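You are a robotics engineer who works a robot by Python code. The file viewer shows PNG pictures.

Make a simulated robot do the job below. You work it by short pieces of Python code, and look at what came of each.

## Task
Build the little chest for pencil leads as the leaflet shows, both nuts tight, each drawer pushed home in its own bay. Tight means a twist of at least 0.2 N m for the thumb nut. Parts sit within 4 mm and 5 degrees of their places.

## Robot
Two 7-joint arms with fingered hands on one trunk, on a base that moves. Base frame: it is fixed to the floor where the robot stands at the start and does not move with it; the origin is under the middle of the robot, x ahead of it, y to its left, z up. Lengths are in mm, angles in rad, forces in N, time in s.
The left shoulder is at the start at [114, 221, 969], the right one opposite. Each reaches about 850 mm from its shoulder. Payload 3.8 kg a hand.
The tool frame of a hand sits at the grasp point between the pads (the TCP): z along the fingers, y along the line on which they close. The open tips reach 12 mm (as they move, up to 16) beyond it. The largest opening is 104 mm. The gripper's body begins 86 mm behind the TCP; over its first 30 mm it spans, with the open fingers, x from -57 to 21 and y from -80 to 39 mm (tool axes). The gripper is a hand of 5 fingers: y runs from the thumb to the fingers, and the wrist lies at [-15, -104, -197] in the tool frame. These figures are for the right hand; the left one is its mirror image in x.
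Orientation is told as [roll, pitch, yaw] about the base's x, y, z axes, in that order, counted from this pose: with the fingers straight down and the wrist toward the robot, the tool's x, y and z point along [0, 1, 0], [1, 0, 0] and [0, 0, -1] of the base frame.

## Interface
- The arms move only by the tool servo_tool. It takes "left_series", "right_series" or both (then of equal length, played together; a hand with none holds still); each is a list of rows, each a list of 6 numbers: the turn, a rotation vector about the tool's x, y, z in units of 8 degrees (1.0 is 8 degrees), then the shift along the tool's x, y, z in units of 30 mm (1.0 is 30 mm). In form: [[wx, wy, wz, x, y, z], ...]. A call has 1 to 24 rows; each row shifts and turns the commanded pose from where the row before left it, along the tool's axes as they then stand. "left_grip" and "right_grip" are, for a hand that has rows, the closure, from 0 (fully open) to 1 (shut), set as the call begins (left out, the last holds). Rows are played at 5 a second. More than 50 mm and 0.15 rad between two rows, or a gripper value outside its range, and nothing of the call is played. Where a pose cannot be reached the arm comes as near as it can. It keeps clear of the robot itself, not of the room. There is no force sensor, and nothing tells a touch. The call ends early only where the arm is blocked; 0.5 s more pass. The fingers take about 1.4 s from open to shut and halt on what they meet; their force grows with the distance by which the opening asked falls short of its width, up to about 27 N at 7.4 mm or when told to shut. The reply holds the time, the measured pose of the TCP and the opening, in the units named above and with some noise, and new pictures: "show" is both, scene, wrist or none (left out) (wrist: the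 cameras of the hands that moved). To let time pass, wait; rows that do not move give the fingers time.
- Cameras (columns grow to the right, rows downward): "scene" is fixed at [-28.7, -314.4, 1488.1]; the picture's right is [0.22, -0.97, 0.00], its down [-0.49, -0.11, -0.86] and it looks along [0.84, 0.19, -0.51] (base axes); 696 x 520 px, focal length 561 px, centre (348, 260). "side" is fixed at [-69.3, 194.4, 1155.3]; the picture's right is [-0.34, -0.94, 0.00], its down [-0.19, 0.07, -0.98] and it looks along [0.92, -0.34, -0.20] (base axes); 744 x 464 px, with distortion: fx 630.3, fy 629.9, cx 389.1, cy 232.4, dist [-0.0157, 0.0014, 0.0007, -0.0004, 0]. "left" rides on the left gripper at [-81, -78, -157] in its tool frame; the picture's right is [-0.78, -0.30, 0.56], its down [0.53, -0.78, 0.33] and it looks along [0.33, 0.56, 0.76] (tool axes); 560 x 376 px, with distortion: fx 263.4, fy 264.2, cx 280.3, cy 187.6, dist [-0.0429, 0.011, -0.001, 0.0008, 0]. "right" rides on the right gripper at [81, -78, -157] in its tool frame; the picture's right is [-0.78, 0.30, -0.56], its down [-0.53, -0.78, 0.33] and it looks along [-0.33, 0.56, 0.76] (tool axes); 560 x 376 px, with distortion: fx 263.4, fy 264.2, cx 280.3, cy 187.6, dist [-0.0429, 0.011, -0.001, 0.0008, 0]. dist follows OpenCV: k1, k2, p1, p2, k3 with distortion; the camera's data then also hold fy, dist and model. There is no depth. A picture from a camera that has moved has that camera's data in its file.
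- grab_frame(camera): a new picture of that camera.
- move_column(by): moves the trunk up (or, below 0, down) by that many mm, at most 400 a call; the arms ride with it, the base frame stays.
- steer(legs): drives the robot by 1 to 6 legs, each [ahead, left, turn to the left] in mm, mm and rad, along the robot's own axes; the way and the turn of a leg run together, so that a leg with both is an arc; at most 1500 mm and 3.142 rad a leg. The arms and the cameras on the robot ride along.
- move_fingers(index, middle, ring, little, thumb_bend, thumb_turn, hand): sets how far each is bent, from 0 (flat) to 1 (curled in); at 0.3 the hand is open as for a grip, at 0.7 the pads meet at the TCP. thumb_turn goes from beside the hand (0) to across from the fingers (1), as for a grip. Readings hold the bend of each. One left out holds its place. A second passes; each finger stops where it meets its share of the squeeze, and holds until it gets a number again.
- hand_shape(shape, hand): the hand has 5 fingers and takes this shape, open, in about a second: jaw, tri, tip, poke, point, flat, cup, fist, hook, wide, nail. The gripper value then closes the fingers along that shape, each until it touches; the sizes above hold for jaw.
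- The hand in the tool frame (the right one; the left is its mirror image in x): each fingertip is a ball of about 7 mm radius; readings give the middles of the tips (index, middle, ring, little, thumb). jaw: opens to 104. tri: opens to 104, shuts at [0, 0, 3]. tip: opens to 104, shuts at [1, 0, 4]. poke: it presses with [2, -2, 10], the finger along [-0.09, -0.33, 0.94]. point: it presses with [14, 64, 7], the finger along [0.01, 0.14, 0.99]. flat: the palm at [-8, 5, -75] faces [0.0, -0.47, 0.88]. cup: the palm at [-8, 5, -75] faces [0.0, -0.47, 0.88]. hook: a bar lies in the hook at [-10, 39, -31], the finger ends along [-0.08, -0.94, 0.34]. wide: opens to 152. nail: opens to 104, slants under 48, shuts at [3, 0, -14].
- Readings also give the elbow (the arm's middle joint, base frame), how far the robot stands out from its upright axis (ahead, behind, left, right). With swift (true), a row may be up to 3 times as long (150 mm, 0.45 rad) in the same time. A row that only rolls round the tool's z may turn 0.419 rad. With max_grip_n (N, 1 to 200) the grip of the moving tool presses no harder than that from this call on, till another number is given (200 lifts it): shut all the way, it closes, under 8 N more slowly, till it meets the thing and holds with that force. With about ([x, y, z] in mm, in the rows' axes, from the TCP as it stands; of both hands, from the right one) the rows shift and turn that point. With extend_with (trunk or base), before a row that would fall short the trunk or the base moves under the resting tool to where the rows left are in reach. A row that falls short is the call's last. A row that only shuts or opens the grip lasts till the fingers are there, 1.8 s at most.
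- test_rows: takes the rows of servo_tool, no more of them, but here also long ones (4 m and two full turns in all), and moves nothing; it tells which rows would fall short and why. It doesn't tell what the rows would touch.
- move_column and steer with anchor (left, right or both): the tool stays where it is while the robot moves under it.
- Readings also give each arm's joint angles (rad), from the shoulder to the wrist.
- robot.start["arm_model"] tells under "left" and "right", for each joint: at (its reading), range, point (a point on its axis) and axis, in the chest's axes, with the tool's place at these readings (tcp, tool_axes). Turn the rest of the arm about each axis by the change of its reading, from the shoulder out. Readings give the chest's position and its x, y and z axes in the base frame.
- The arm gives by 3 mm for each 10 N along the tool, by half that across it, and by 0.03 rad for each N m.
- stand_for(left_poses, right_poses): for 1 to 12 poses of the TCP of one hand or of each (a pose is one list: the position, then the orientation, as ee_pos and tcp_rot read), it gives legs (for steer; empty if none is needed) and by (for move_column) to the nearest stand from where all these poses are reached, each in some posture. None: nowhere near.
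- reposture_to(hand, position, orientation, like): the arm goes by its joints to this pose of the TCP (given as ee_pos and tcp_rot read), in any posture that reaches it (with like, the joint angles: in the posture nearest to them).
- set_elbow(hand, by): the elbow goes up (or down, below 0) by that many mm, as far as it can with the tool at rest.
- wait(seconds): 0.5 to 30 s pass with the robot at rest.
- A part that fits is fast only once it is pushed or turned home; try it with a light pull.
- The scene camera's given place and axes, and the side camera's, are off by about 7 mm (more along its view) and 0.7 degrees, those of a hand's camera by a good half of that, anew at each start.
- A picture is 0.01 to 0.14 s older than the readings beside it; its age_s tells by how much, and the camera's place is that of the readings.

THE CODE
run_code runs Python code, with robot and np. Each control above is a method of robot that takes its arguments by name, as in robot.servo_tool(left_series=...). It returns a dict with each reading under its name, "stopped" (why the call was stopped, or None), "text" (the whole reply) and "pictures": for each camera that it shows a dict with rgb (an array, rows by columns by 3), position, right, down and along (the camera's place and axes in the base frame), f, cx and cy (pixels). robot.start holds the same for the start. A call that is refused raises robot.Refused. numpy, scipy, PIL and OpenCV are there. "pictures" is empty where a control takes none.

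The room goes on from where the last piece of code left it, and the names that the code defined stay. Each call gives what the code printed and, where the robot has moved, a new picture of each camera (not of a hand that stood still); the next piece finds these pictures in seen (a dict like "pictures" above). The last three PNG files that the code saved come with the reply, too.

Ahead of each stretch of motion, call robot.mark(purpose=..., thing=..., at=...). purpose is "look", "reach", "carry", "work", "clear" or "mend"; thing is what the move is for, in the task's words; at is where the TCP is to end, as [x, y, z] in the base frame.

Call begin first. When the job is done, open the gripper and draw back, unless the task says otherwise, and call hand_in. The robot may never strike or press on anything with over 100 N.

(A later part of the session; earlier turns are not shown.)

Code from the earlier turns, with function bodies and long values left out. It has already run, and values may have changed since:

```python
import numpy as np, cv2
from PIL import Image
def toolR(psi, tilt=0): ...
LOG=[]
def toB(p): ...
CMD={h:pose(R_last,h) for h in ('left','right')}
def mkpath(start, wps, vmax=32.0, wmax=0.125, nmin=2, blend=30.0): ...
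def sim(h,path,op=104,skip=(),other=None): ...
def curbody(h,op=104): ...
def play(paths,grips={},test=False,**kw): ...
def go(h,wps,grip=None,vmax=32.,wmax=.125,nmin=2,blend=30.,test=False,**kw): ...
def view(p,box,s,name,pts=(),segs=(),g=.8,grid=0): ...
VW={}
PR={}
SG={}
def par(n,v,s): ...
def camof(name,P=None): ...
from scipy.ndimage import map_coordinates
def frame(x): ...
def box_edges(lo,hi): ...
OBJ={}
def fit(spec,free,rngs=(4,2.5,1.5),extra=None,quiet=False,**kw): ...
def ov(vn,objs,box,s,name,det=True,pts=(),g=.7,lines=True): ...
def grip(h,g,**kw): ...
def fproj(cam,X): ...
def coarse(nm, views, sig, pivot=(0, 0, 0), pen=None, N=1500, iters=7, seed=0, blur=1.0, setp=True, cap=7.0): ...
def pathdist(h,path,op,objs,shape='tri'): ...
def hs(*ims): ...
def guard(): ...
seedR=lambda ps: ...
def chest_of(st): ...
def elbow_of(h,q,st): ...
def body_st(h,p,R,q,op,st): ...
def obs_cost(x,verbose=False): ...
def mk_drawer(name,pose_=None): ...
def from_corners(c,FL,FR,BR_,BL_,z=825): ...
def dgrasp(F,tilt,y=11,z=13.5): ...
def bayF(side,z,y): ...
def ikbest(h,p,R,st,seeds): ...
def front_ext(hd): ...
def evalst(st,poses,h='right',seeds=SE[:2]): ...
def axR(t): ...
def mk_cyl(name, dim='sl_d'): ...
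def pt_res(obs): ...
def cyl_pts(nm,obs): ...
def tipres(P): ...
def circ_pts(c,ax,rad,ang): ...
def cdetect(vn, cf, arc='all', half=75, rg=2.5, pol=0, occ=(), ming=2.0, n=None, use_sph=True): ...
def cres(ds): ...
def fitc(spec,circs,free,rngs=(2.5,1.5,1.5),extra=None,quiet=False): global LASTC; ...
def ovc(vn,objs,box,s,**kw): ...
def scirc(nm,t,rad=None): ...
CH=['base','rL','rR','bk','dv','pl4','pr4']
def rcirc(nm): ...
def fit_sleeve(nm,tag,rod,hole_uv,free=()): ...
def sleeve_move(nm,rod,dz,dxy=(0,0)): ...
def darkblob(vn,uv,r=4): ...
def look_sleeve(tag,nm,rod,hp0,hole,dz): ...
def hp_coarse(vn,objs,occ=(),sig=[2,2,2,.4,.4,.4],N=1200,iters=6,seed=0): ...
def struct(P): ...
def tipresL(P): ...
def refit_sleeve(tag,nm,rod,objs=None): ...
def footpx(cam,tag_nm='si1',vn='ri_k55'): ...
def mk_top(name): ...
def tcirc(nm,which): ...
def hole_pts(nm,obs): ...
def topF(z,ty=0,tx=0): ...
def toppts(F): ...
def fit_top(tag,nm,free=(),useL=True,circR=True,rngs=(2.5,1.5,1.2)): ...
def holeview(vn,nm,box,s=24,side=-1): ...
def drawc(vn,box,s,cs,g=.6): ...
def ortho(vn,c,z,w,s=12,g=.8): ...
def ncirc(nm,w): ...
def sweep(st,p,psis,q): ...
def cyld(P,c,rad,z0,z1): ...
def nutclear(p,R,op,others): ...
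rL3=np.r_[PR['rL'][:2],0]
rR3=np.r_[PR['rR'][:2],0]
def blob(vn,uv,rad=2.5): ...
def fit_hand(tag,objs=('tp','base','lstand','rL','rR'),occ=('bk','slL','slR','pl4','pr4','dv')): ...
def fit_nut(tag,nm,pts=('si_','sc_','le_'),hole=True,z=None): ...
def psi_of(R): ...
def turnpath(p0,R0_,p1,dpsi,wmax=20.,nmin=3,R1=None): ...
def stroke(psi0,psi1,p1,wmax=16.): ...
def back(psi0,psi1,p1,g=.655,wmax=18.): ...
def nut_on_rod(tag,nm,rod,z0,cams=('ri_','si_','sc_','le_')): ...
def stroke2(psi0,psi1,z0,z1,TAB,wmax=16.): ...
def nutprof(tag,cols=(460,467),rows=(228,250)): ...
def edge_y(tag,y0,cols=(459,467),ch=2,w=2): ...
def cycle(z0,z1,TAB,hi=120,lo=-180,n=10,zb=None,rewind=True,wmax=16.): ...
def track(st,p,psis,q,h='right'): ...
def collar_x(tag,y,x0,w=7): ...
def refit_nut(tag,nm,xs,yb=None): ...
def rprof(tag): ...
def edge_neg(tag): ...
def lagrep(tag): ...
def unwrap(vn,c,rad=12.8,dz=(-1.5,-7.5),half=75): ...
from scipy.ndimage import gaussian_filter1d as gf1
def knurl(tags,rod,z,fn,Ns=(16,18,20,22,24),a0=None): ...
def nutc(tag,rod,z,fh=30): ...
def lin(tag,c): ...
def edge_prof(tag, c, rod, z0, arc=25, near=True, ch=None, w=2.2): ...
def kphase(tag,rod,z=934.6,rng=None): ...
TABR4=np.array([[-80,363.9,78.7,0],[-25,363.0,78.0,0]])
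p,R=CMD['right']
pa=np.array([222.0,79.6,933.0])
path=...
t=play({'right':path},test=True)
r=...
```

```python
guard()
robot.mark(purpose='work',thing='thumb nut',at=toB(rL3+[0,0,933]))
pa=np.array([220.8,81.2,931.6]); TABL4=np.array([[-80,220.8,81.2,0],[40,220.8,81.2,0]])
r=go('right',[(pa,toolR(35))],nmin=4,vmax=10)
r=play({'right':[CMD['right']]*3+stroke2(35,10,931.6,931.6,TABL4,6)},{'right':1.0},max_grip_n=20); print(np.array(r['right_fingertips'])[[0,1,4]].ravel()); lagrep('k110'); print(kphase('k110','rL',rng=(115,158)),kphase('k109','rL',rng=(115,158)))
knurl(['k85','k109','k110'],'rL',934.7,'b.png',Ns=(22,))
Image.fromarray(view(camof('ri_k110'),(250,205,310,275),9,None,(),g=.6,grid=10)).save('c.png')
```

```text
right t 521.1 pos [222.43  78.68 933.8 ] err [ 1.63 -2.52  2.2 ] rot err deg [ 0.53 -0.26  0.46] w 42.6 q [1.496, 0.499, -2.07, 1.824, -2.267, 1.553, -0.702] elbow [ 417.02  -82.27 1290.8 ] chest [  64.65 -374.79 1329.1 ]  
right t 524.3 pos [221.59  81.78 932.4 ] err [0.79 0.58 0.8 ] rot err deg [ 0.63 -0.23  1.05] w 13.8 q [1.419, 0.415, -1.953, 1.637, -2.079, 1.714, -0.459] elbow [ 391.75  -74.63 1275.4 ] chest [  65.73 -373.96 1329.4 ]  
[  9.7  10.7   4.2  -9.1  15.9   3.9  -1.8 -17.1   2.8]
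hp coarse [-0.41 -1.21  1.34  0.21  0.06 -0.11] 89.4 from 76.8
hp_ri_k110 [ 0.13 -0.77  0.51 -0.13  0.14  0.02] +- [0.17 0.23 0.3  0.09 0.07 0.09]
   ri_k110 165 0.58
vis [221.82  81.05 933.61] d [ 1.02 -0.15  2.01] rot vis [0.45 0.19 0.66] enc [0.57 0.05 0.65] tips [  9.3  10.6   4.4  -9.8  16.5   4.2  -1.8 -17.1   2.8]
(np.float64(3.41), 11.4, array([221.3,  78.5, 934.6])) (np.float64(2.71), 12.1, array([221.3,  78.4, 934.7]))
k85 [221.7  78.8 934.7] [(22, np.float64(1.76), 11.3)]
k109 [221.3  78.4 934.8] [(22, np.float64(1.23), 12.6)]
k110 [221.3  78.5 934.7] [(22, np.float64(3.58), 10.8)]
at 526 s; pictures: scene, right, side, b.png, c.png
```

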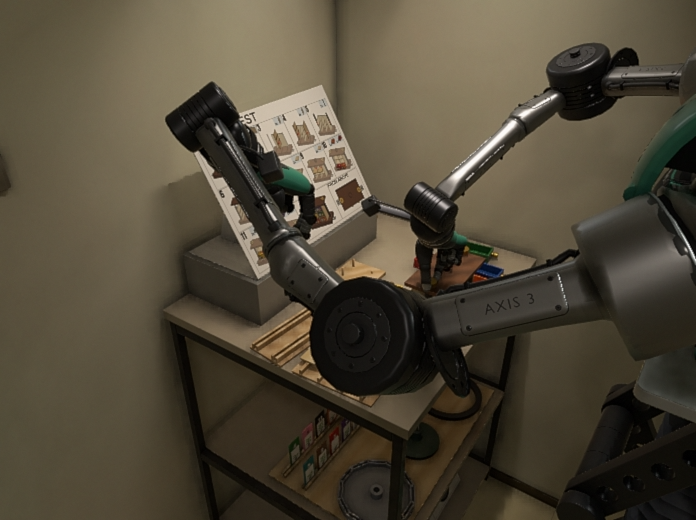

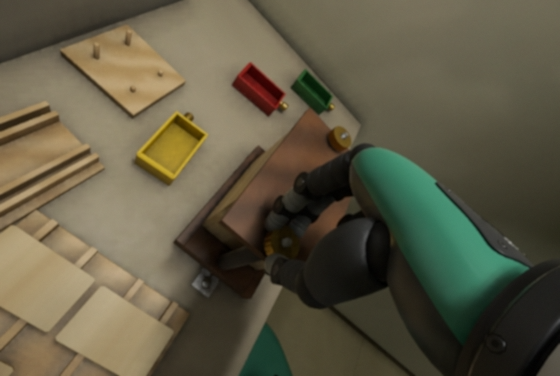

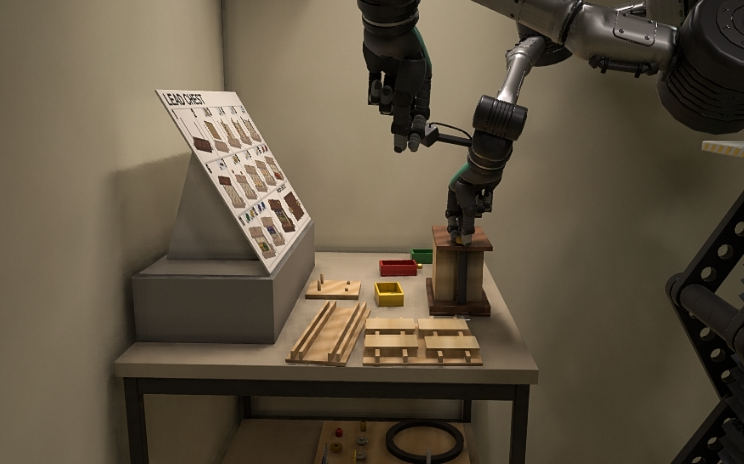

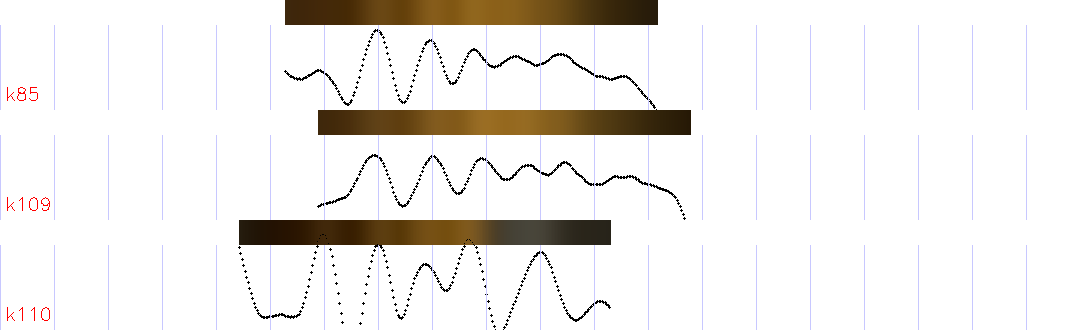

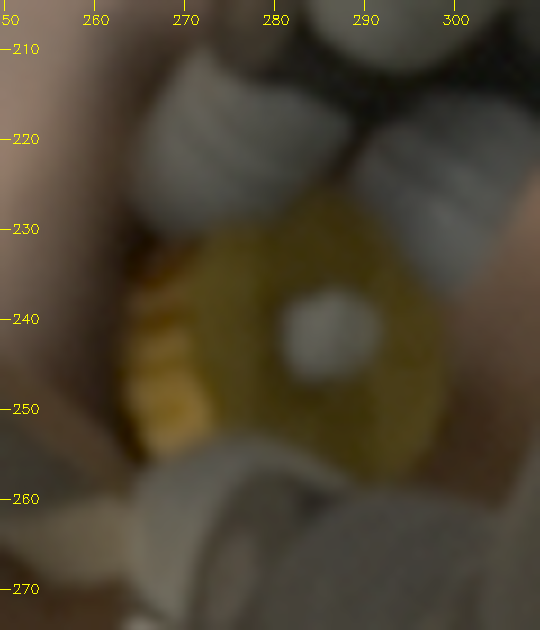

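```python
guard()
r=play({'right':stroke2(10,2,931.6,931.6,TABL4,6)}); print(np.array(r['right_fingertips'])[[0,1,4]].ravel()); lagrep('k111'); print(kphase('k111','rL',rng=(110,152)),kphase('k110','rL',rng=(110,152)))
knurl(['k109','k110','k111'],'rL',934.7,'b.png',Ns=(22,))
Image.fromarray(np.hstack([view(camof('ri_'+t),(250,205,310,275),9,None,(),g=.6,grid=10) for t in('k110','k111')])).save('c.png')
```

```text
right t 526.7 pos [221.15  81.83 932.8 ] err [0.35 0.63 1.2 ] rot err deg [ 0.69 -0.14  0.8 ] w 13.9 q [1.395, 0.391, -1.918, 1.573, -2.019, 1.756, -0.375] elbow [ 387.37  -73.49 1267.9 ] chest [  65.93 -374.21 1329.4 ]  
[  9.3  10.6   4.4  -9.8  14.7   3.9  -2.7 -16.2   1.9]
hp coarse [ 0.75 -0.89  0.68 -0.38  0.06 -0.  ] 89.1 from 70.8
hp_ri_k111 [ 0.75 -1.46  0.77 -0.1   0.08 -0.07] +- [0.15 0.26 0.28 0.1  0.07 0.1 ]
   ri_k111 181 0.64
vis [221.    80.6  933.74] d [ 0.2  -0.6   2.14] rot vis [ 0.59 -0.07  0.84] enc [ 0.69 -0.14  0.91] tips [  9.3  10.6   4.4  -9.9  14.1   3.1  -1.5 -15.9   2.6]
(np.float64(3.32), 9.1, array([221. ,  78.1, 934.5])) (np.float64(4.62), 11.5, array([221.3,  78.5, 934.6]))
k109 [221.3  78.4 934.8] [(22, np.float64(1.23), 12.6)]
k110 [221.3  78.5 934.7] [(22, np.float64(3.58), 10.8)]
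k111 [221.   78.1 934.6] [(22, np.float64(2.23), 9.5)]
at 528 s; pictures: scene, right, side, b.png, c.png
```

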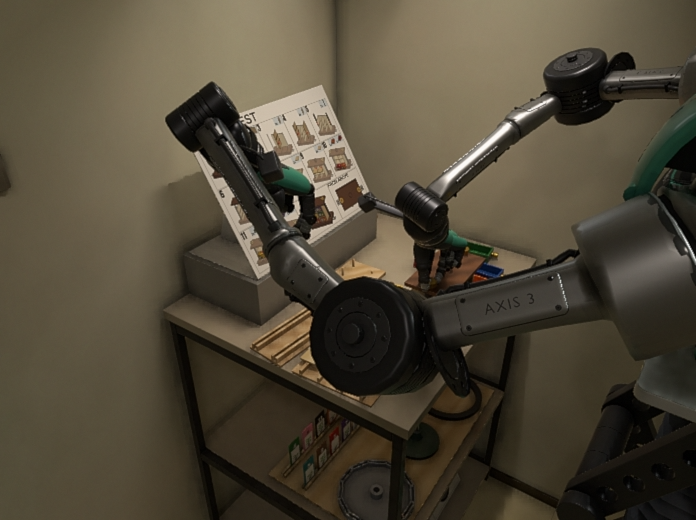

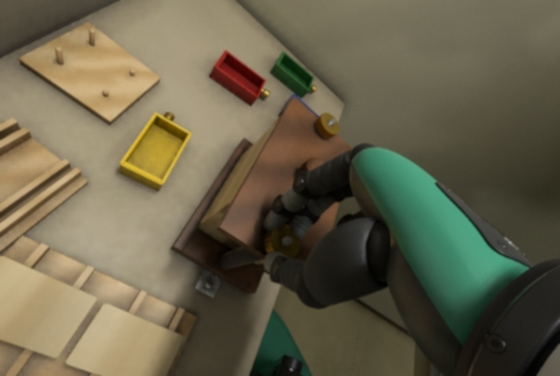

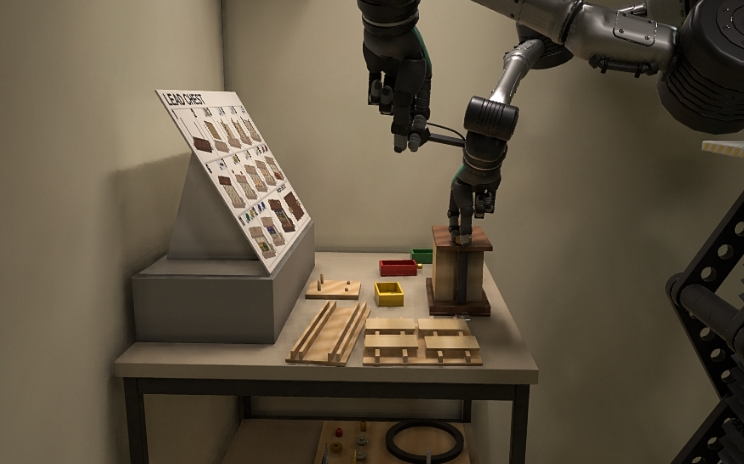

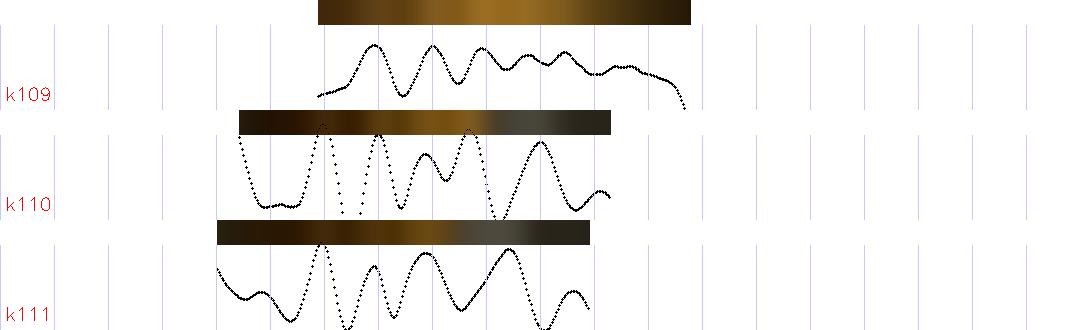

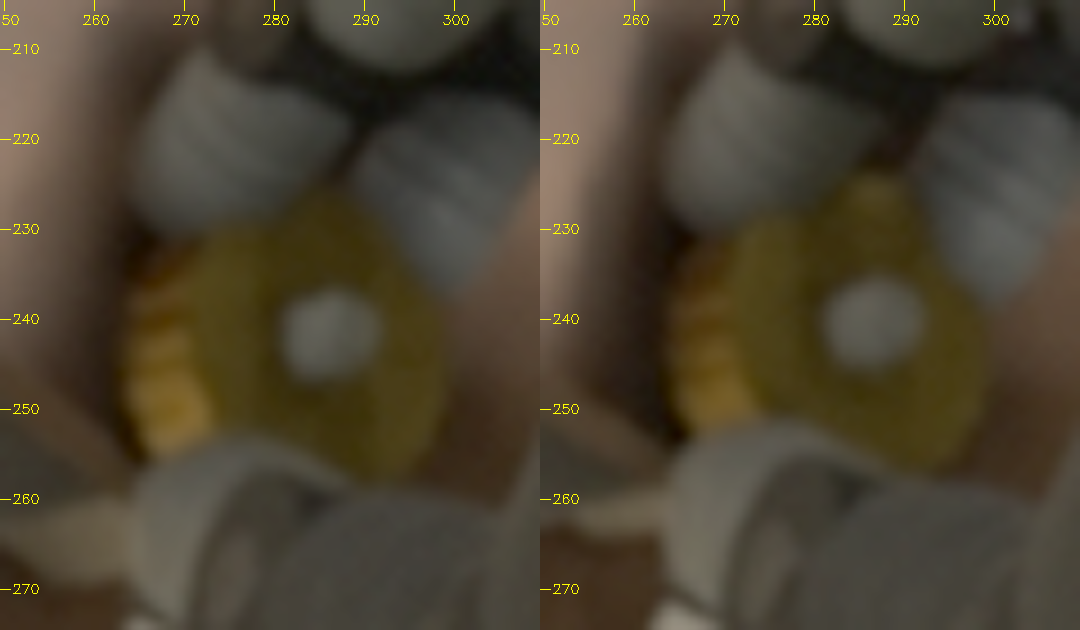

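```python
guard()
robot.mark(purpose='clear',thing='thumb nut',at=toB(CMD['right'][0]+[0,0,60]))
grip('right',.58)
def orthog(vn,c,z,w,s=3):
    im=ortho(vn,c,z,w,s).copy()
    for x in np.arange(np.ceil((c[0]-w)/20)*20,c[0]+w,20): X=int((x-c[0]+w)*s); cv2.line(im,(X,0),(X,8),(255,255,0),1); cv2.putText(im,str(int(x)),(X+2,20),0,.4,(255,255,0),1)
    for y in np.arange(np.ceil((c[1]-w)/20)*20,c[1]+w,20): Y=int((c[1]+w-y)*s); cv2.line(im,(0,Y),(8,Y),(255,255,0),1); cv2.putText(im,str(int(y)),(10,Y+4),0,.4,(255,255,0),1)
    return im
Image.fromarray(np.hstack([orthog(v,(85,140),822,105,3) for v in('ri_k76','ri_k83')])).save('a.png')
Image.fromarray(view(camof('si_k106'),(350,300,500,380),8,None,(),g=.8,grid=10)).save('b.png')
```

```text
grip 45.0 [  8.8  28.7   3.   -9.5  28.6   4.   -0.1 -30.    3. ]
at 530 s; pictures: scene, right, side, a.png, b.png
```

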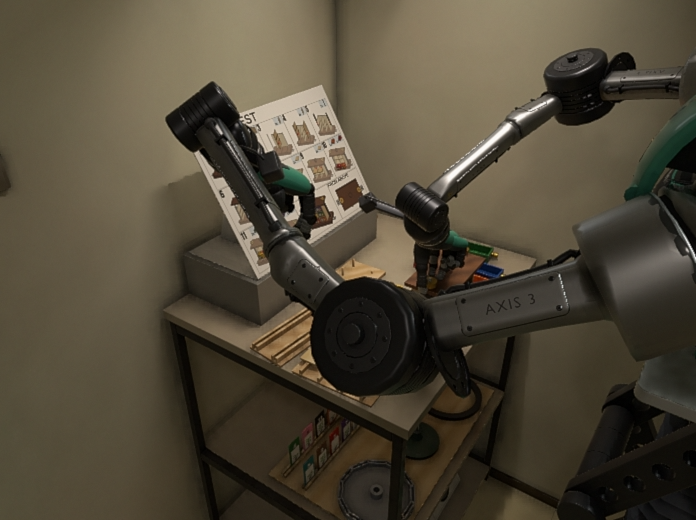

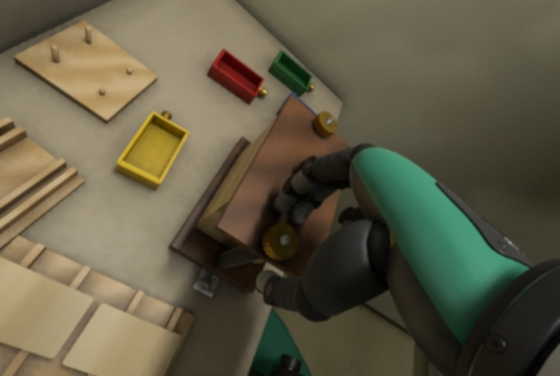

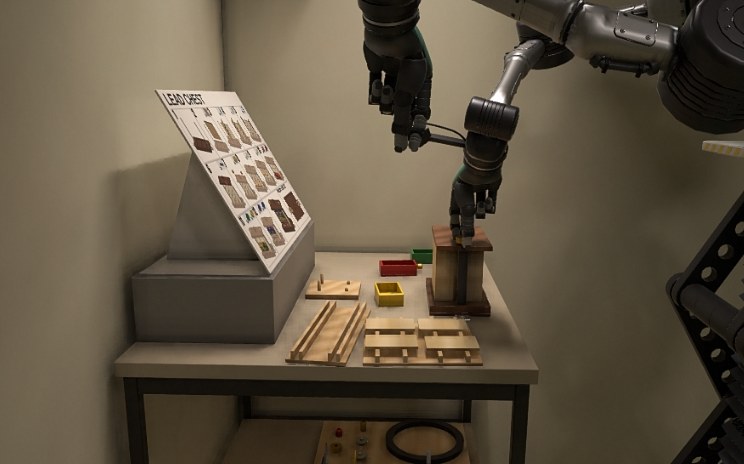

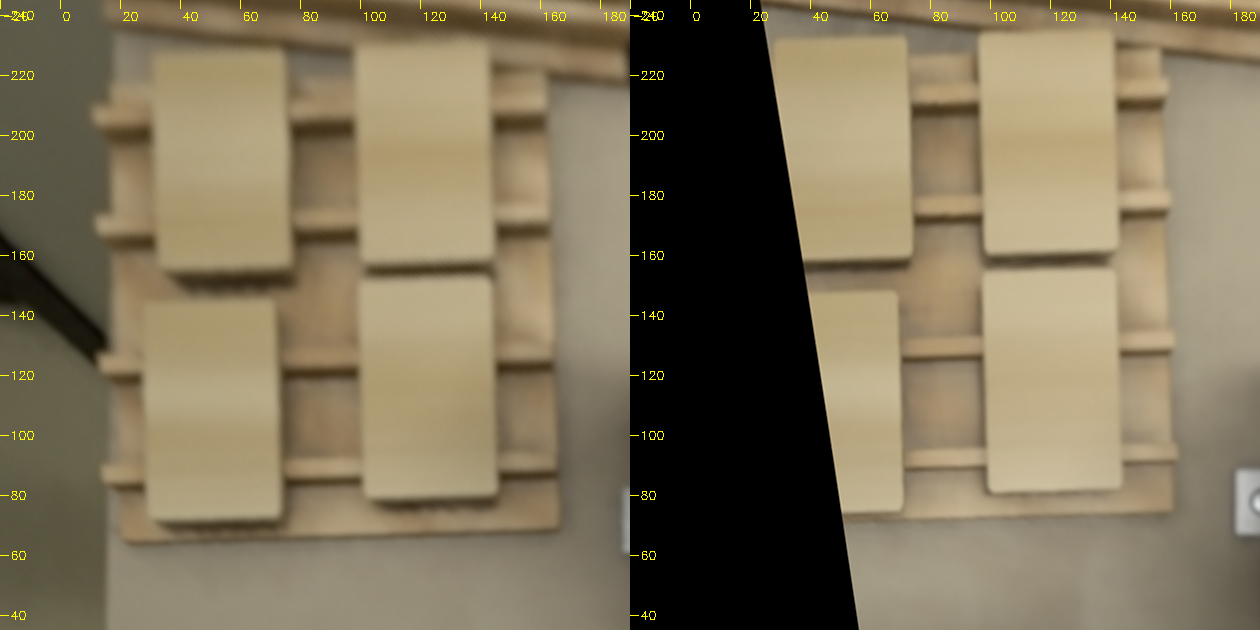

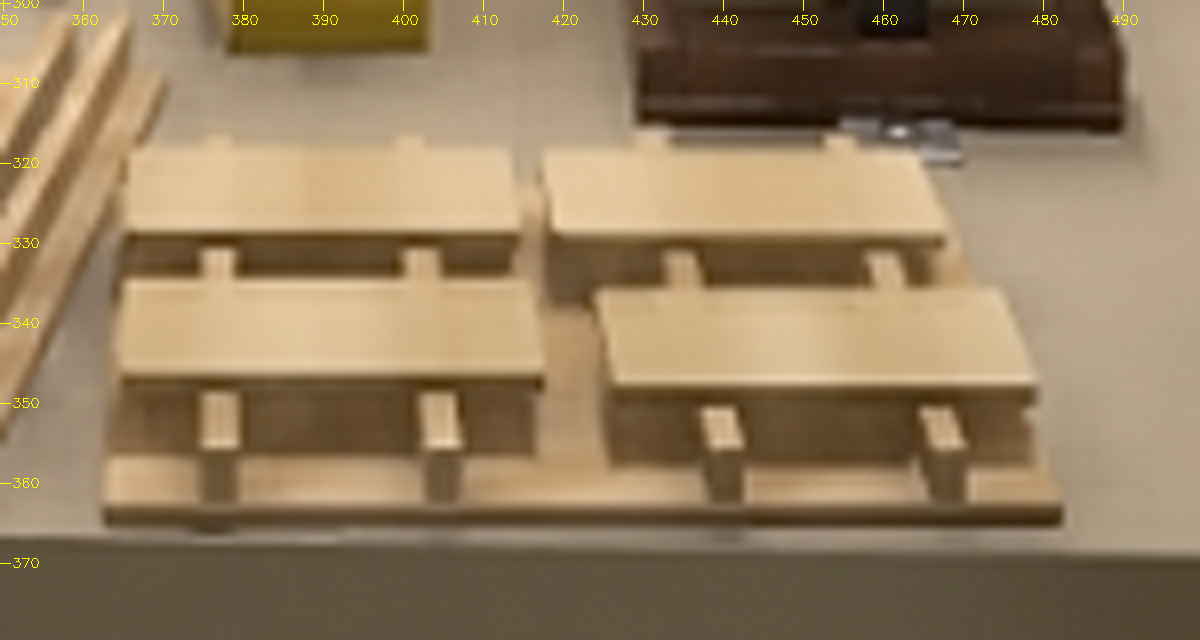

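```python
guard()
par('sh_d',[45,74,3.],[1.5,2,.7])
def mk_shelf(name):
    # frame: middle of the upper face, y along the length (into the chest)
    def f(P,cam=None):
        w,l,t=P['sh_d']; lo,hi=(-w/2,-l/2,-t),(w/2,l/2,0); return frame(P[name]),np.array(box_edges(lo,hi),float),[(lo,hi)]
    return f
SH={'shA':(122,117.5),'shB':(49,110),'shC':(120.5,196),'shD':(52,193)}
for n,c in SH.items(): OBJ[n]=mk_shelf(n); par(n,[c[0],c[1],823.5,0,0,1.5],[3,3,3,.05,.05,2])
vws=['ri_k76','ri_k78','ri_k83','ri_k72','ri_k109','ri_k111','ri_k90','ri_k98','si_k106','le_k88','le_k69']
for n in SH: coarse(n,{v:[m for m in SH if m!=n] for v in('ri_k76','ri_k83','ri_k109','si_k106','ri_k98')},[2,2,2,.02,.02,1.5])
for n in SH: SG[n]=(np.r_[PR[n][:3],0,0,PR[n][5]],np.array([3,3,3,.05,.05,2])); PR[n][3:5]=0
sk={n:(0,2,4,6,8,9,10,11) for n in SH}
fit({v:(list(SH),[],sk if v[:2]!='si' else {}) for v in vws},list(SH)+['sh_d'],rngs=(2.5,1.5,1.2))
Image.fromarray(np.hstack([ov('ri_k76',list(SH),(105,70,275,215),4,None),ov('ri_k83',list(SH),(0,110,125,255),4,None)])).save('a.png'); ov('si_k106',list(SH),(355,310,490,360),8,'b.png')
```

```text
coarse shA [-1.33  0.85 -3.15 -0.   -0.    0.02] 288.8 from 211.4
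coarse shB [-1.89  0.99 -2.47  0.    0.    0.24] 169.4 from 103.8
coarse shC [-0.86  2.62 -3.82  0.    0.    0.06] 275.9 from 204.2
coarse shD [-1.15  3.4  -3.19  0.    0.    0.02] 155.0 from 105.7
shA [121.18 118.38 820.95   0.01   0.01   1.81] +- [0.11 0.07 0.16 0.05 0.05 0.21]
shB [ 48.58 110.95 820.03  -0.01  -0.01   1.8 ] +- [0.12 0.13 0.16 0.05 0.05 0.33]
shC [120.13 198.31 820.67  -0.     0.     1.1 ] +- [0.11 0.14 0.17 0.05 0.05 0.2 ]
shD [ 51.96 196.9  819.71   0.01   0.01   2.15] +- [0.11 0.13 0.14 0.05 0.05 0.26]
sh_d [43.   74.29  2.59] +- [0.18 0.15 0.68]
   ri_k76 93 1.13   ri_k78 87 1.04   ri_k83 45 0.81   ri_k72 42 0.79   ri_k109 28 0.48   ri_k111 15 1.64   ri_k90 25 0.6   ri_k98 31 0.83   si_k106 84 0.67   le_k88 63 0.33   le_k69 67 0.44
at 530 s; pictures: a.png, b.png
```

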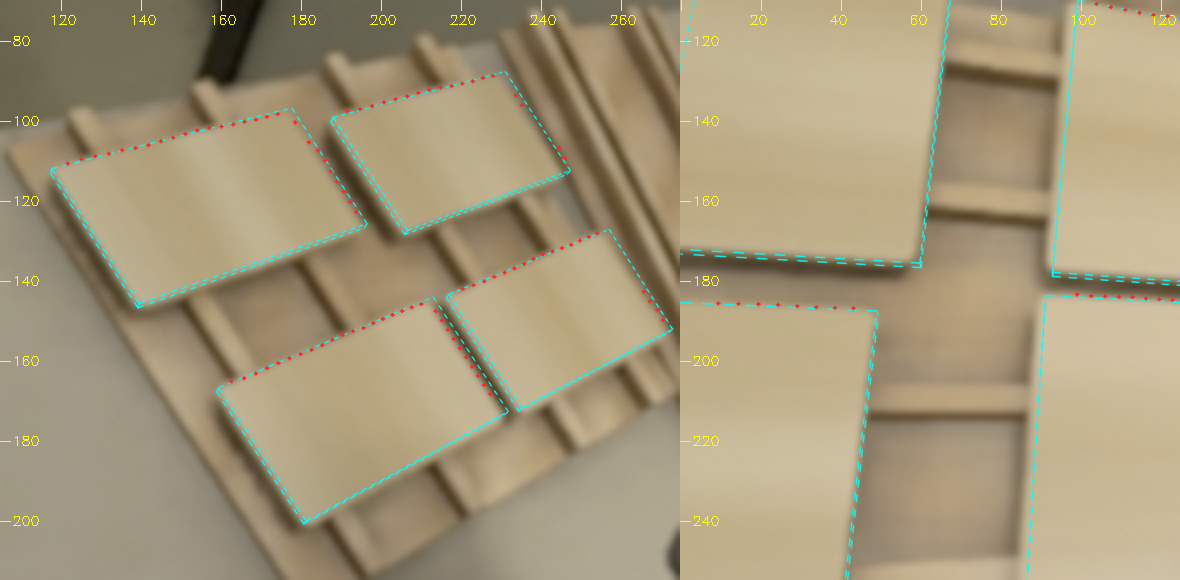

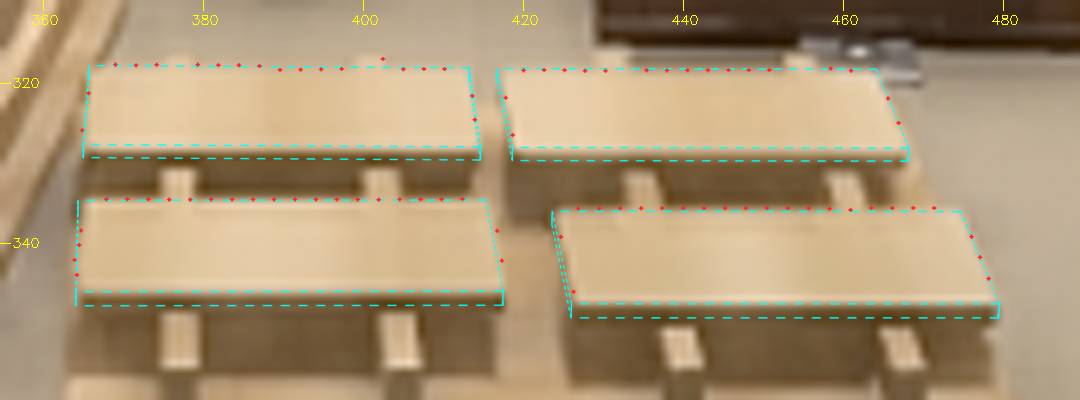

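```python
guard()
def mk_shelf(name):
    def f(P,cam=None):
        w,l,t=P['sh_d']; lo,hi=(-w/2,-l/2,-t),(w/2,l/2,0); return frame(P[name]),np.array(box_edges(lo,hi),float)[[1,3,5,7]],[(lo,hi)]
    return f
for n in SH: OBJ[n]=mk_shelf(n)
PR['sh_d']=np.array([45,74,3.]); SG['sh_d']=(PR['sh_d'].copy(),np.array([1.5,2,.01]))
hps=['hp_'+v for v in vws if v[:2]!='si']
spec={v:(list(SH)+(['base','tp'] if v[:2]!='si' else []),['pl4','slL','bk']) for v in vws}
fit(spec,list(SH)+['sh_d'],rngs=(2.5,1.5))
bak={h:PR[h].copy() for h in hps}
fit(spec,list(SH)+['sh_d']+hps,rngs=(1.5,1.2))
Image.fromarray(np.hstack([ov('ri_k76',list(SH),(105,70,275,215),4,None),ov('ri_k83',list(SH),(50,125,175,270),4,None)])).save('a.png'); ov('si_k106',list(SH),(355,310,490,360),8,'b.png')
ims=[ov(v,CH+['tp'],b,6,None,det=False,g=.45) for v,b in(('ri_k76',(175,265,275,375)),('ri_k93',(165,110,265,270)))]
Image.fromarray(hs(ims) if False else np.hstack([np.pad(i,((0,960-i.shape[0]),(0,0),(0,0))) for i in ims])).save('c.png')
```

```text
shA [120.77 118.2  818.92  -0.03   0.     1.59] +- [0.03 0.05 0.08 0.05 0.05 0.08]
shB [ 47.74 111.29 818.34   0.03  -0.02   2.41] +- [0.05 0.06 0.12 0.05 0.05 0.13]
shC [119.73 198.66 818.57   0.03   0.02   1.34] +- [0.03 0.06 0.09 0.05 0.05 0.09]
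shD [ 51.09 197.1  818.65   0.    -0.01   1.44] +- [0.06 0.07 0.09 0.05 0.05 0.14]
sh_d [45.09 74.45  3.  ] +- [0.04 0.05 0.01]
   ri_k76 366 1.34   ri_k78 374 1.4   ri_k83 379 1.17   ri_k72 365 1.08   ri_k109 299 0.81   ri_k111 282 0.67   ri_k90 398 0.82   ri_k98 405 0.78   si_k106 157 2.06   le_k88 276 0.52   le_k69 269 0.71
shA [120.8  118.43 820.29   0.03   0.01   1.53] +- [0.08 0.08 0.09 0.05 0.05 0.08]
shB [ 47.62 111.05 820.52   0.     0.     1.47] +- [0.1  0.1  0.11 0.05 0.05 0.11]
shC [119.77 198.22 819.98   0.05   0.01   1.49] +- [0.09 0.1  0.1  0.05 0.05 0.09]
shD [ 50.89 196.07 819.93   0.04   0.01   1.44] +- [0.12 0.12 0.1  0.05 0.05 0.12]
sh_d [45.02 74.17  3.  ] +- [0.04 0.06 0.01]
hp_ri_k76 [-1.07 -0.02 -0.3  -0.25  0.28 -0.2 ] +- [0.2  0.11 0.18 0.06 0.07 0.05]
hp_ri_k78 [-0.1   0.84 -0.25 -0.34  0.19 -0.21] +- [0.18 0.12 0.22 0.06 0.06 0.05]
hp_ri_k83 [-0.82  0.06  0.03 -0.12 -0.15 -0.09] +- [0.17 0.09 0.22 0.06 0.08 0.04]
hp_ri_k72 [ 0.55  0.76  0.67 -0.03 -0.02 -0.03] +- [0.19 0.09 0.22 0.06 0.08 0.04]
hp_ri_k109 [-0.47 -0.49  1.1  -0.07 -0.13 -0.18] +- [0.21 0.15 0.27 0.07 0.09 0.05]
hp_ri_k111 [ 0.63 -1.14  1.06 -0.14  0.04 -0.16] +- [0.11 0.22 0.17 0.11 0.05 0.04]
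hp_ri_k90 [-0.74 -0.48  0.11 -0.21  0.11 -0.18] +- [0.11 0.13 0.17 0.06 0.05 0.04]
hp_ri_k98 [-1.09  0.13 -0.25 -0.28  0.09 -0.14] +- [0.09 0.11 0.16 0.05 0.05 0.04]
hp_le_k88 [ 0.53  0.01  0.79 -0.01  0.04  0.14] +- [0.39 0.52 0.56 0.09 0.09 0.05]
hp_le_k69 [ 0.06 -0.2   0.74  0.11 -0.    0.12] +- [0.3  0.39 0.5  0.08 0.09 0.05]
   ri_k76 354 0.53   ri_k78 365 0.52   ri_k83 384 0.47   ri_k72 367 0.46   ri_k109 308 0.4   ri_k111 275 0.47   ri_k90 398 0.35   ri_k98 403 0.4   si_k106 157 0.38   le_k88 277 0.46   le_k69 273 0.6
at 530 s; pictures: a.png, b.png, c.png
```

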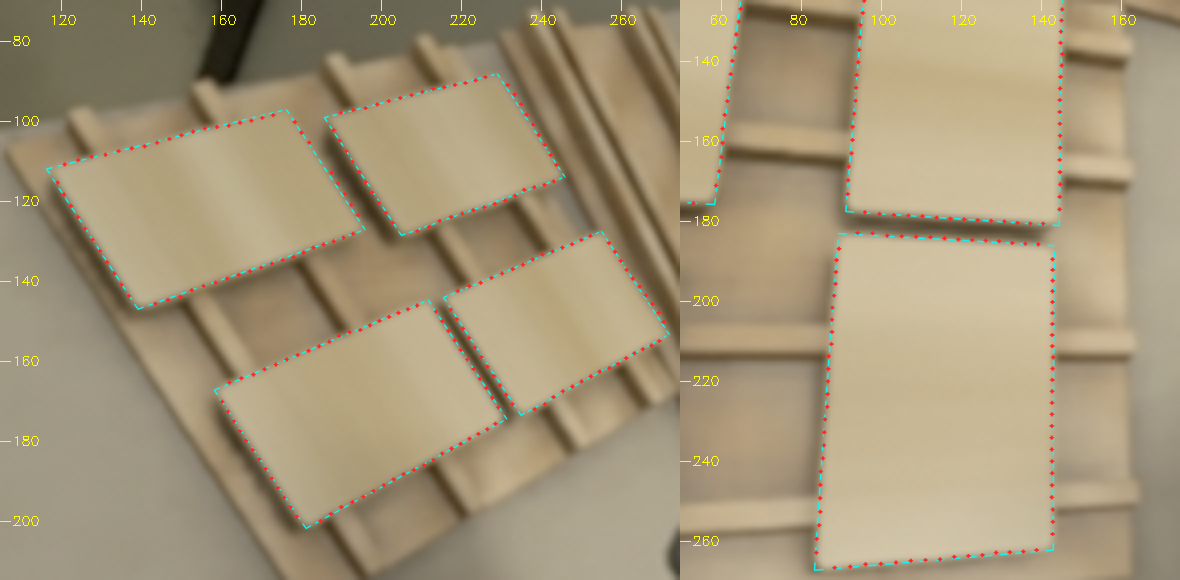

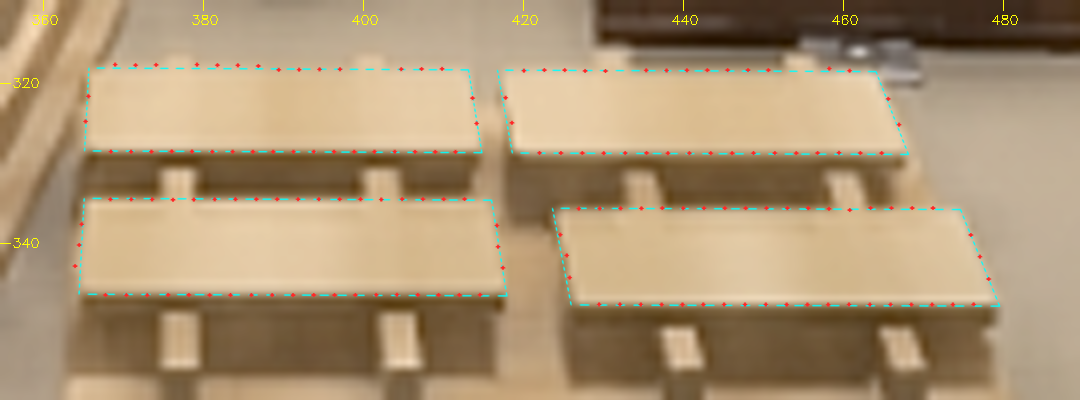

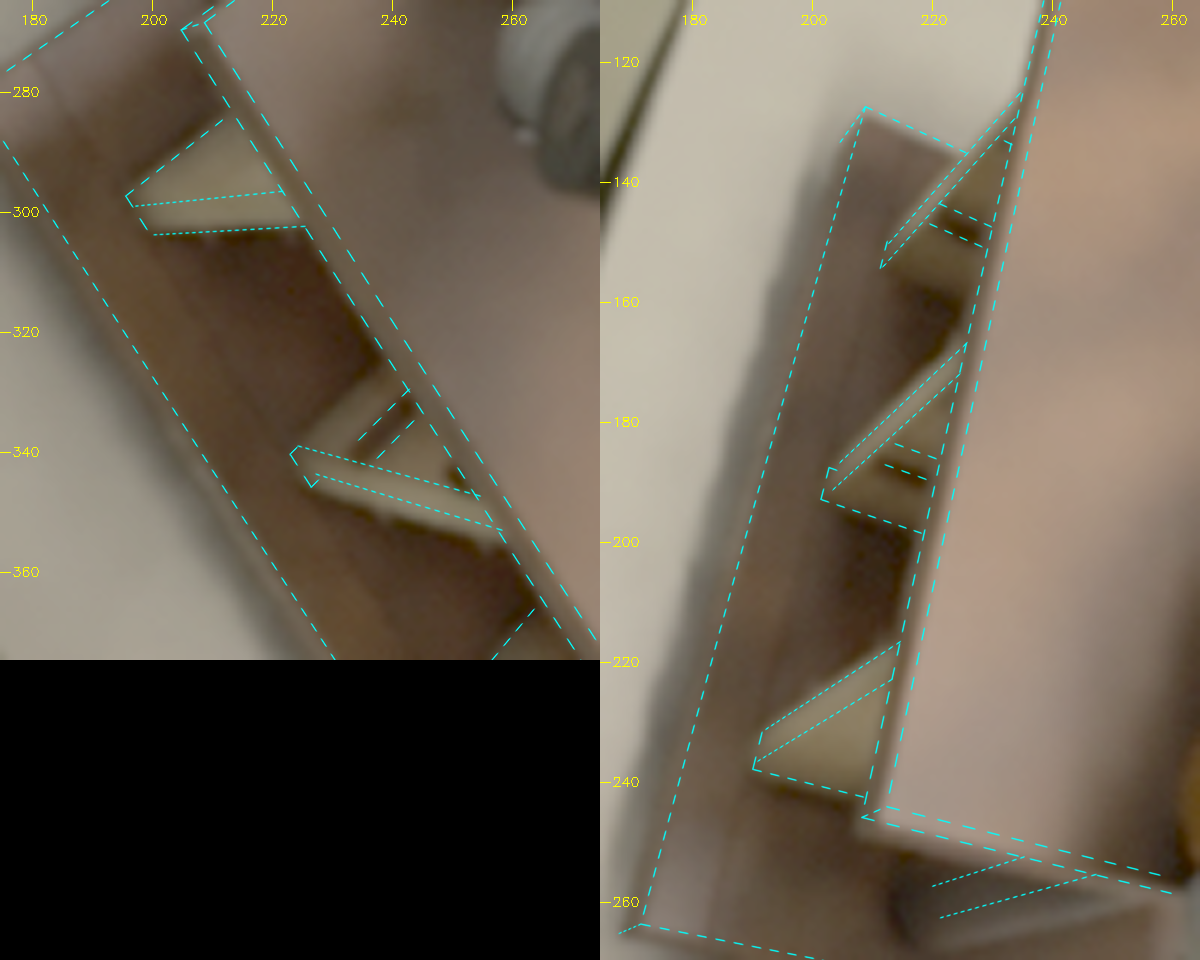

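```python
guard()
print(PR['sd_d'],PR['bk_d'],PR['cleat'],SG['sd_d'],SG['cleat'],PR['base_d'])
hp_coarse('ri_k93',['tp','base'],['bk','slL','slR','pl4','pr4','dv']); fit_hand('k93')
P3=['dv','pl4','pr4']
for n in P3: SG[n]=(PR[n].copy(),np.array([1.5,1.,.3,1.5,.5,.7]))
vv=['ri_k69','ri_k71','ri_k76','ri_k78','ri_k81','ri_k75','ri_k93','ri_k90','ri_k98']
PR['dv'][0]+=1.2
spec={v:(P3+['tp','base']+list(SH),['bk','slL','slR']) for v in vv}
spec.update({v:(P3+['tp'],['bk','slL','slR','base']) for v in('sc_k65','sc_k86','si_k86','si_k106')})
fit(spec,P3+['hp_'+v for v in vv]+['tp'],rngs=(2.5,1.8,1.3))
def bays():
    out={}
    for z in (822,848,880,910):
        row=[]
        for n,sg in(('pl4',1),('dv',-1),('dv',1),('pr4',-1)):
            p,R=frame(PR[n]); hh=z-p[2]; ends=[p+R@[s*PR['sd_d'][0]/2,0,hh] for s in(-1,1)]; ends.sort(key=lambda e:e[1]); row.append((ends[0][0]+sg*PR['sd_d'][1]/2,ends[1][0]+sg*PR['sd_d'][1]/2,ends[0][1]))
        out[z]=np.array(row); print(z,'front u',out[z][:,0].round(1),'back u',out[z][:,1].round(1),'front v',out[z][:,2].round(1))
    return out
bays()
ims=[ov(v,CH+['tp'],b,6,None,det=True,g=.45) for v,b in(('ri_k76',(175,265,275,375)),('ri_k93',(165,110,265,270)))]
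Image.fromarray(np.hstack([np.pad(i,((0,960-i.shape[0]),(0,0),(0,0))) for i in ims])).save('c.png')
ov('sc_k86',CH+['tp'],(430,270,490,345),12,'a.png',g=.45)
```

```text
[ 74.6    5.69 105.25] [109.94   5.62 105.18] [33.5 65.4  3.   3.   0. ] (array([ 73.5,   5.5, 105. ]), array([3., 1., 4.])) (array([32., 62.,  3.,  3.,  0.]), array([4.  , 4.  , 1.  , 1.  , 0.01])) [167.51 102.69  17.  ]
hp coarse [-1.39 -0.01  0.73 -0.08 -0.07 -0.04] 87.5 from 82.0
hp_ri_k93 [-1.51  0.61 -0.01 -0.13 -0.16 -0.13] +- [0.15 0.19 0.32 0.11 0.08 0.09]
   ri_k93 242 0.59
dv [292.85  78.69 807.93   0.84   0.33 -92.08] +- [0.42 0.23 0.24 0.36 0.27 0.54]
pl4 [239.71  78.94 808.36   0.25   0.49  89.84] +- [0.44 0.19 0.28 0.26 0.21 0.64]
pr4 [343.43  77.24 808.33   0.29   0.14 -91.07] +- [0.6  0.3  0.29 0.61 0.36 0.66]
hp_ri_k69 [-0.48  0.38  0.35 -0.27  0.17 -0.15] +- [0.23 0.16 0.17 0.07 0.07 0.04]
hp_ri_k71 [ 0.23  1.05  0.38 -0.31  0.22 -0.2 ] +- [0.18 0.12 0.16 0.06 0.06 0.04]
hp_ri_k76 [-1.19  0.08 -0.14 -0.25  0.21 -0.15] +- [0.18 0.12 0.16 0.06 0.06 0.04]
hp_ri_k78 [-0.21  0.77  0.33 -0.35  0.07 -0.19] +- [0.16 0.11 0.16 0.06 0.06 0.04]
hp_ri_k81 [-0.2   0.4   0.99 -0.18  0.2  -0.17] +- [0.16 0.12 0.16 0.06 0.06 0.04]
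hp_ri_k75 [-2.2  -0.81  0.59 -0.11 -0.02 -0.24] +- [0.17 0.15 0.24 0.07 0.06 0.04]
hp_ri_k93 [-1.23  0.6   0.57 -0.23 -0.01 -0.08] +- [0.15 0.19 0.33 0.07 0.05 0.05]
hp_ri_k90 [-0.74 -0.17  0.32 -0.24  0.08 -0.13] +- [0.14 0.15 0.19 0.06 0.05 0.03]
hp_ri_k98 [-1.07  0.32  0.11 -0.3   0.03 -0.08] +- [0.13 0.13 0.18 0.05 0.05 0.03]
tp [290.98  77.59 922.12  -0.44  -0.07  -0.58] +- [0.09 0.08 0.08 0.08 0.05 0.04]
   ri_k69 381 0.54   ri_k71 397 0.63   ri_k76 398 0.61   ri_k78 415 0.63   ri_k81 404 0.59   ri_k75 260 0.6   ri_k93 343 0.77   ri_k90 413 0.44   ri_k98 426 0.46   sc_k65 67 0.54   sc_k86 66 0.34   si_k86 76 0.51   si_k106 76 0.39
822 front u [242.5 288.4 294.1 339.8] back u [242.7 291.1 296.8 341.2] front v [41.8 41.3 41.3 39.9]
848 front u [242.6 288.1 293.8 339.7] back u [242.8 290.8 296.5 341.1] front v [42.  41.2 41.2 39.9]
880 front u [242.8 287.6 293.3 339.5] back u [243.  290.3 296.  340.9] front v [42.3 41.  41.  39.8]
910 front u [242.9 287.1 292.8 339.4] back u [243.1 289.8 295.5 340.8] front v [42.5 40.9 40.9 39.7]
at 530 s; pictures: c.png, a.png
```

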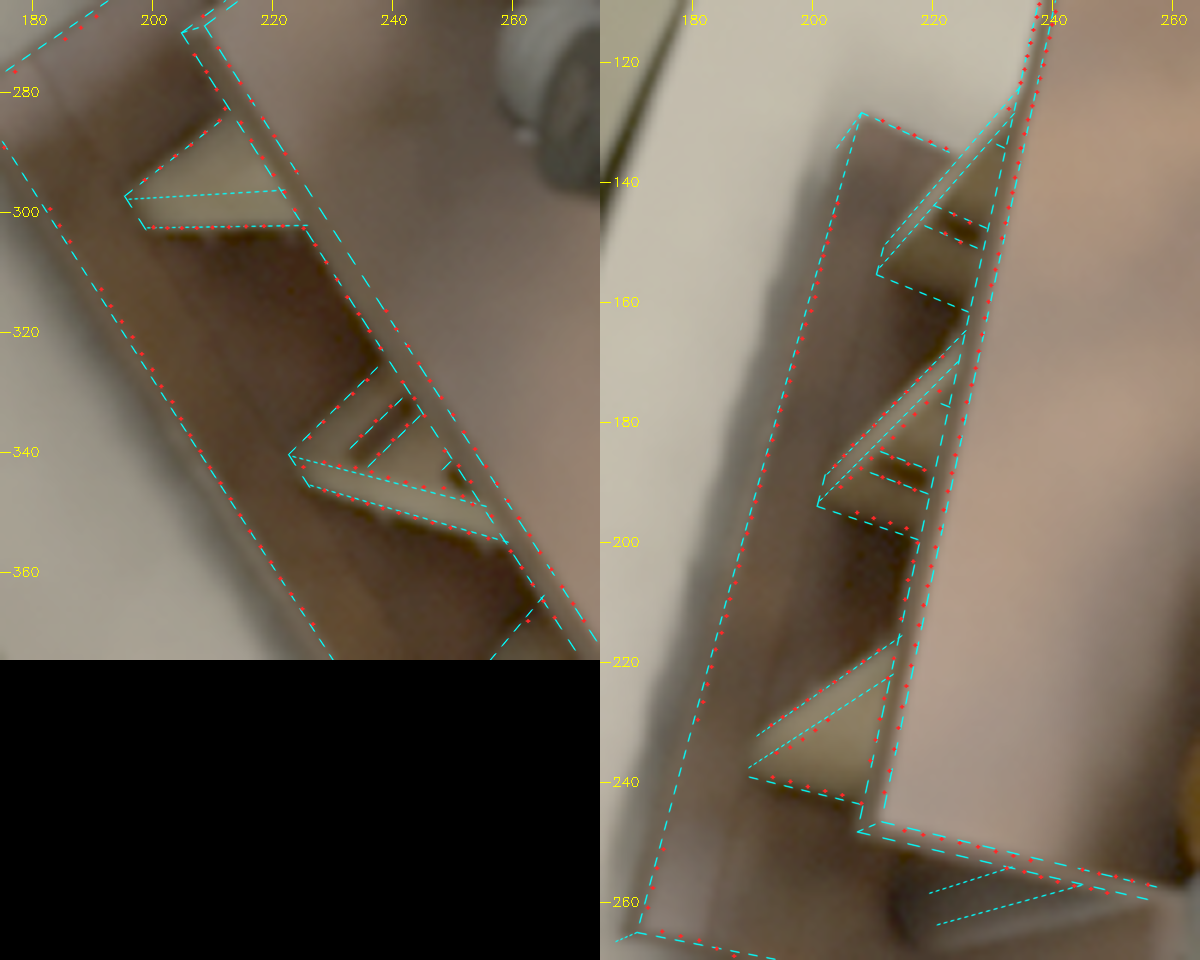

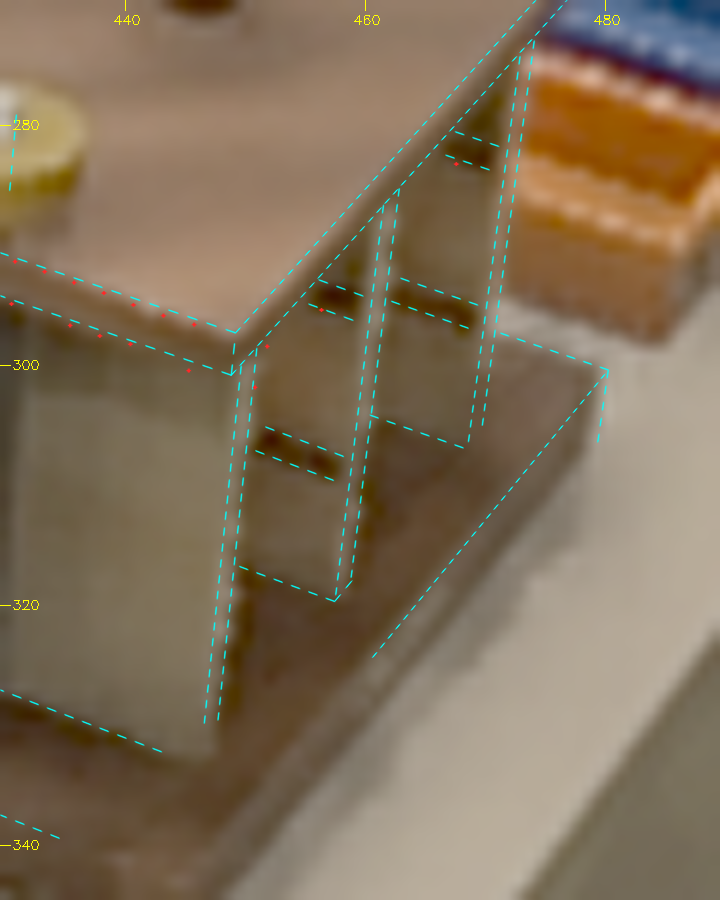

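```python
guard()
DR=['red','orange','yellow','green','blue','purple']
ims=[]
for v,b in(('ri_k102',(20,205,215,376)),('ri_k106',(0,90,230,320))): ims.append(ov(v,DR[:5],b,3,None,det=False,g=.7))
Image.fromarray(np.hstack([np.pad(i,((0,690-i.shape[0]),(0,0),(0,0))) for i in ims])).save('a.png')
print({n:SG[n] for n in DR},SG['dr_d'])
ov('ri_k111',DR[:5],(100,40,350,200),5,'b.png',det=False)
```

```text
{'red': (array([468.97, 151.34, 801.  ,   0.  ,   0.  ,   6.76]), array([4.  , 4.  , 0.7 , 0.05, 0.05, 4.  ])), 'orange': (array([429.85,  30.19, 801.  ,   0.  ,   0.  ,  -1.09]), array([4.  , 4.  , 0.7 , 0.05, 0.05, 4.  ])), 'yellow': (array([323.18, 207.4 , 801.  ,   0.  ,   0.  ,  97.74]), array([4.  , 4.  , 0.7 , 0.05, 0.05, 4.  ])), 'green': (array([567.26,  81.1 , 801.  ,   0.  ,   0.  ,   3.77]), array([4.  , 4.  , 0.7 , 0.05, 0.05, 4.  ])), 'blue': (array([488.74,  29.77, 801.  ,   0.  ,   0.  ,  -1.39]), array([4.  , 4.  , 0.7 , 0.05, 0.05, 4.  ])), 'purple': (array([586.37, 425.26, 801.  ,   0.  ,   0.  ,  -0.49]), array([4.  , 4.  , 0.7 , 0.05, 0.05, 4.  ]))} (array([42., 70., 24.,  3.]), array([3., 3., 3., 1.]))
at 530 s; pictures: a.png, b.png
```

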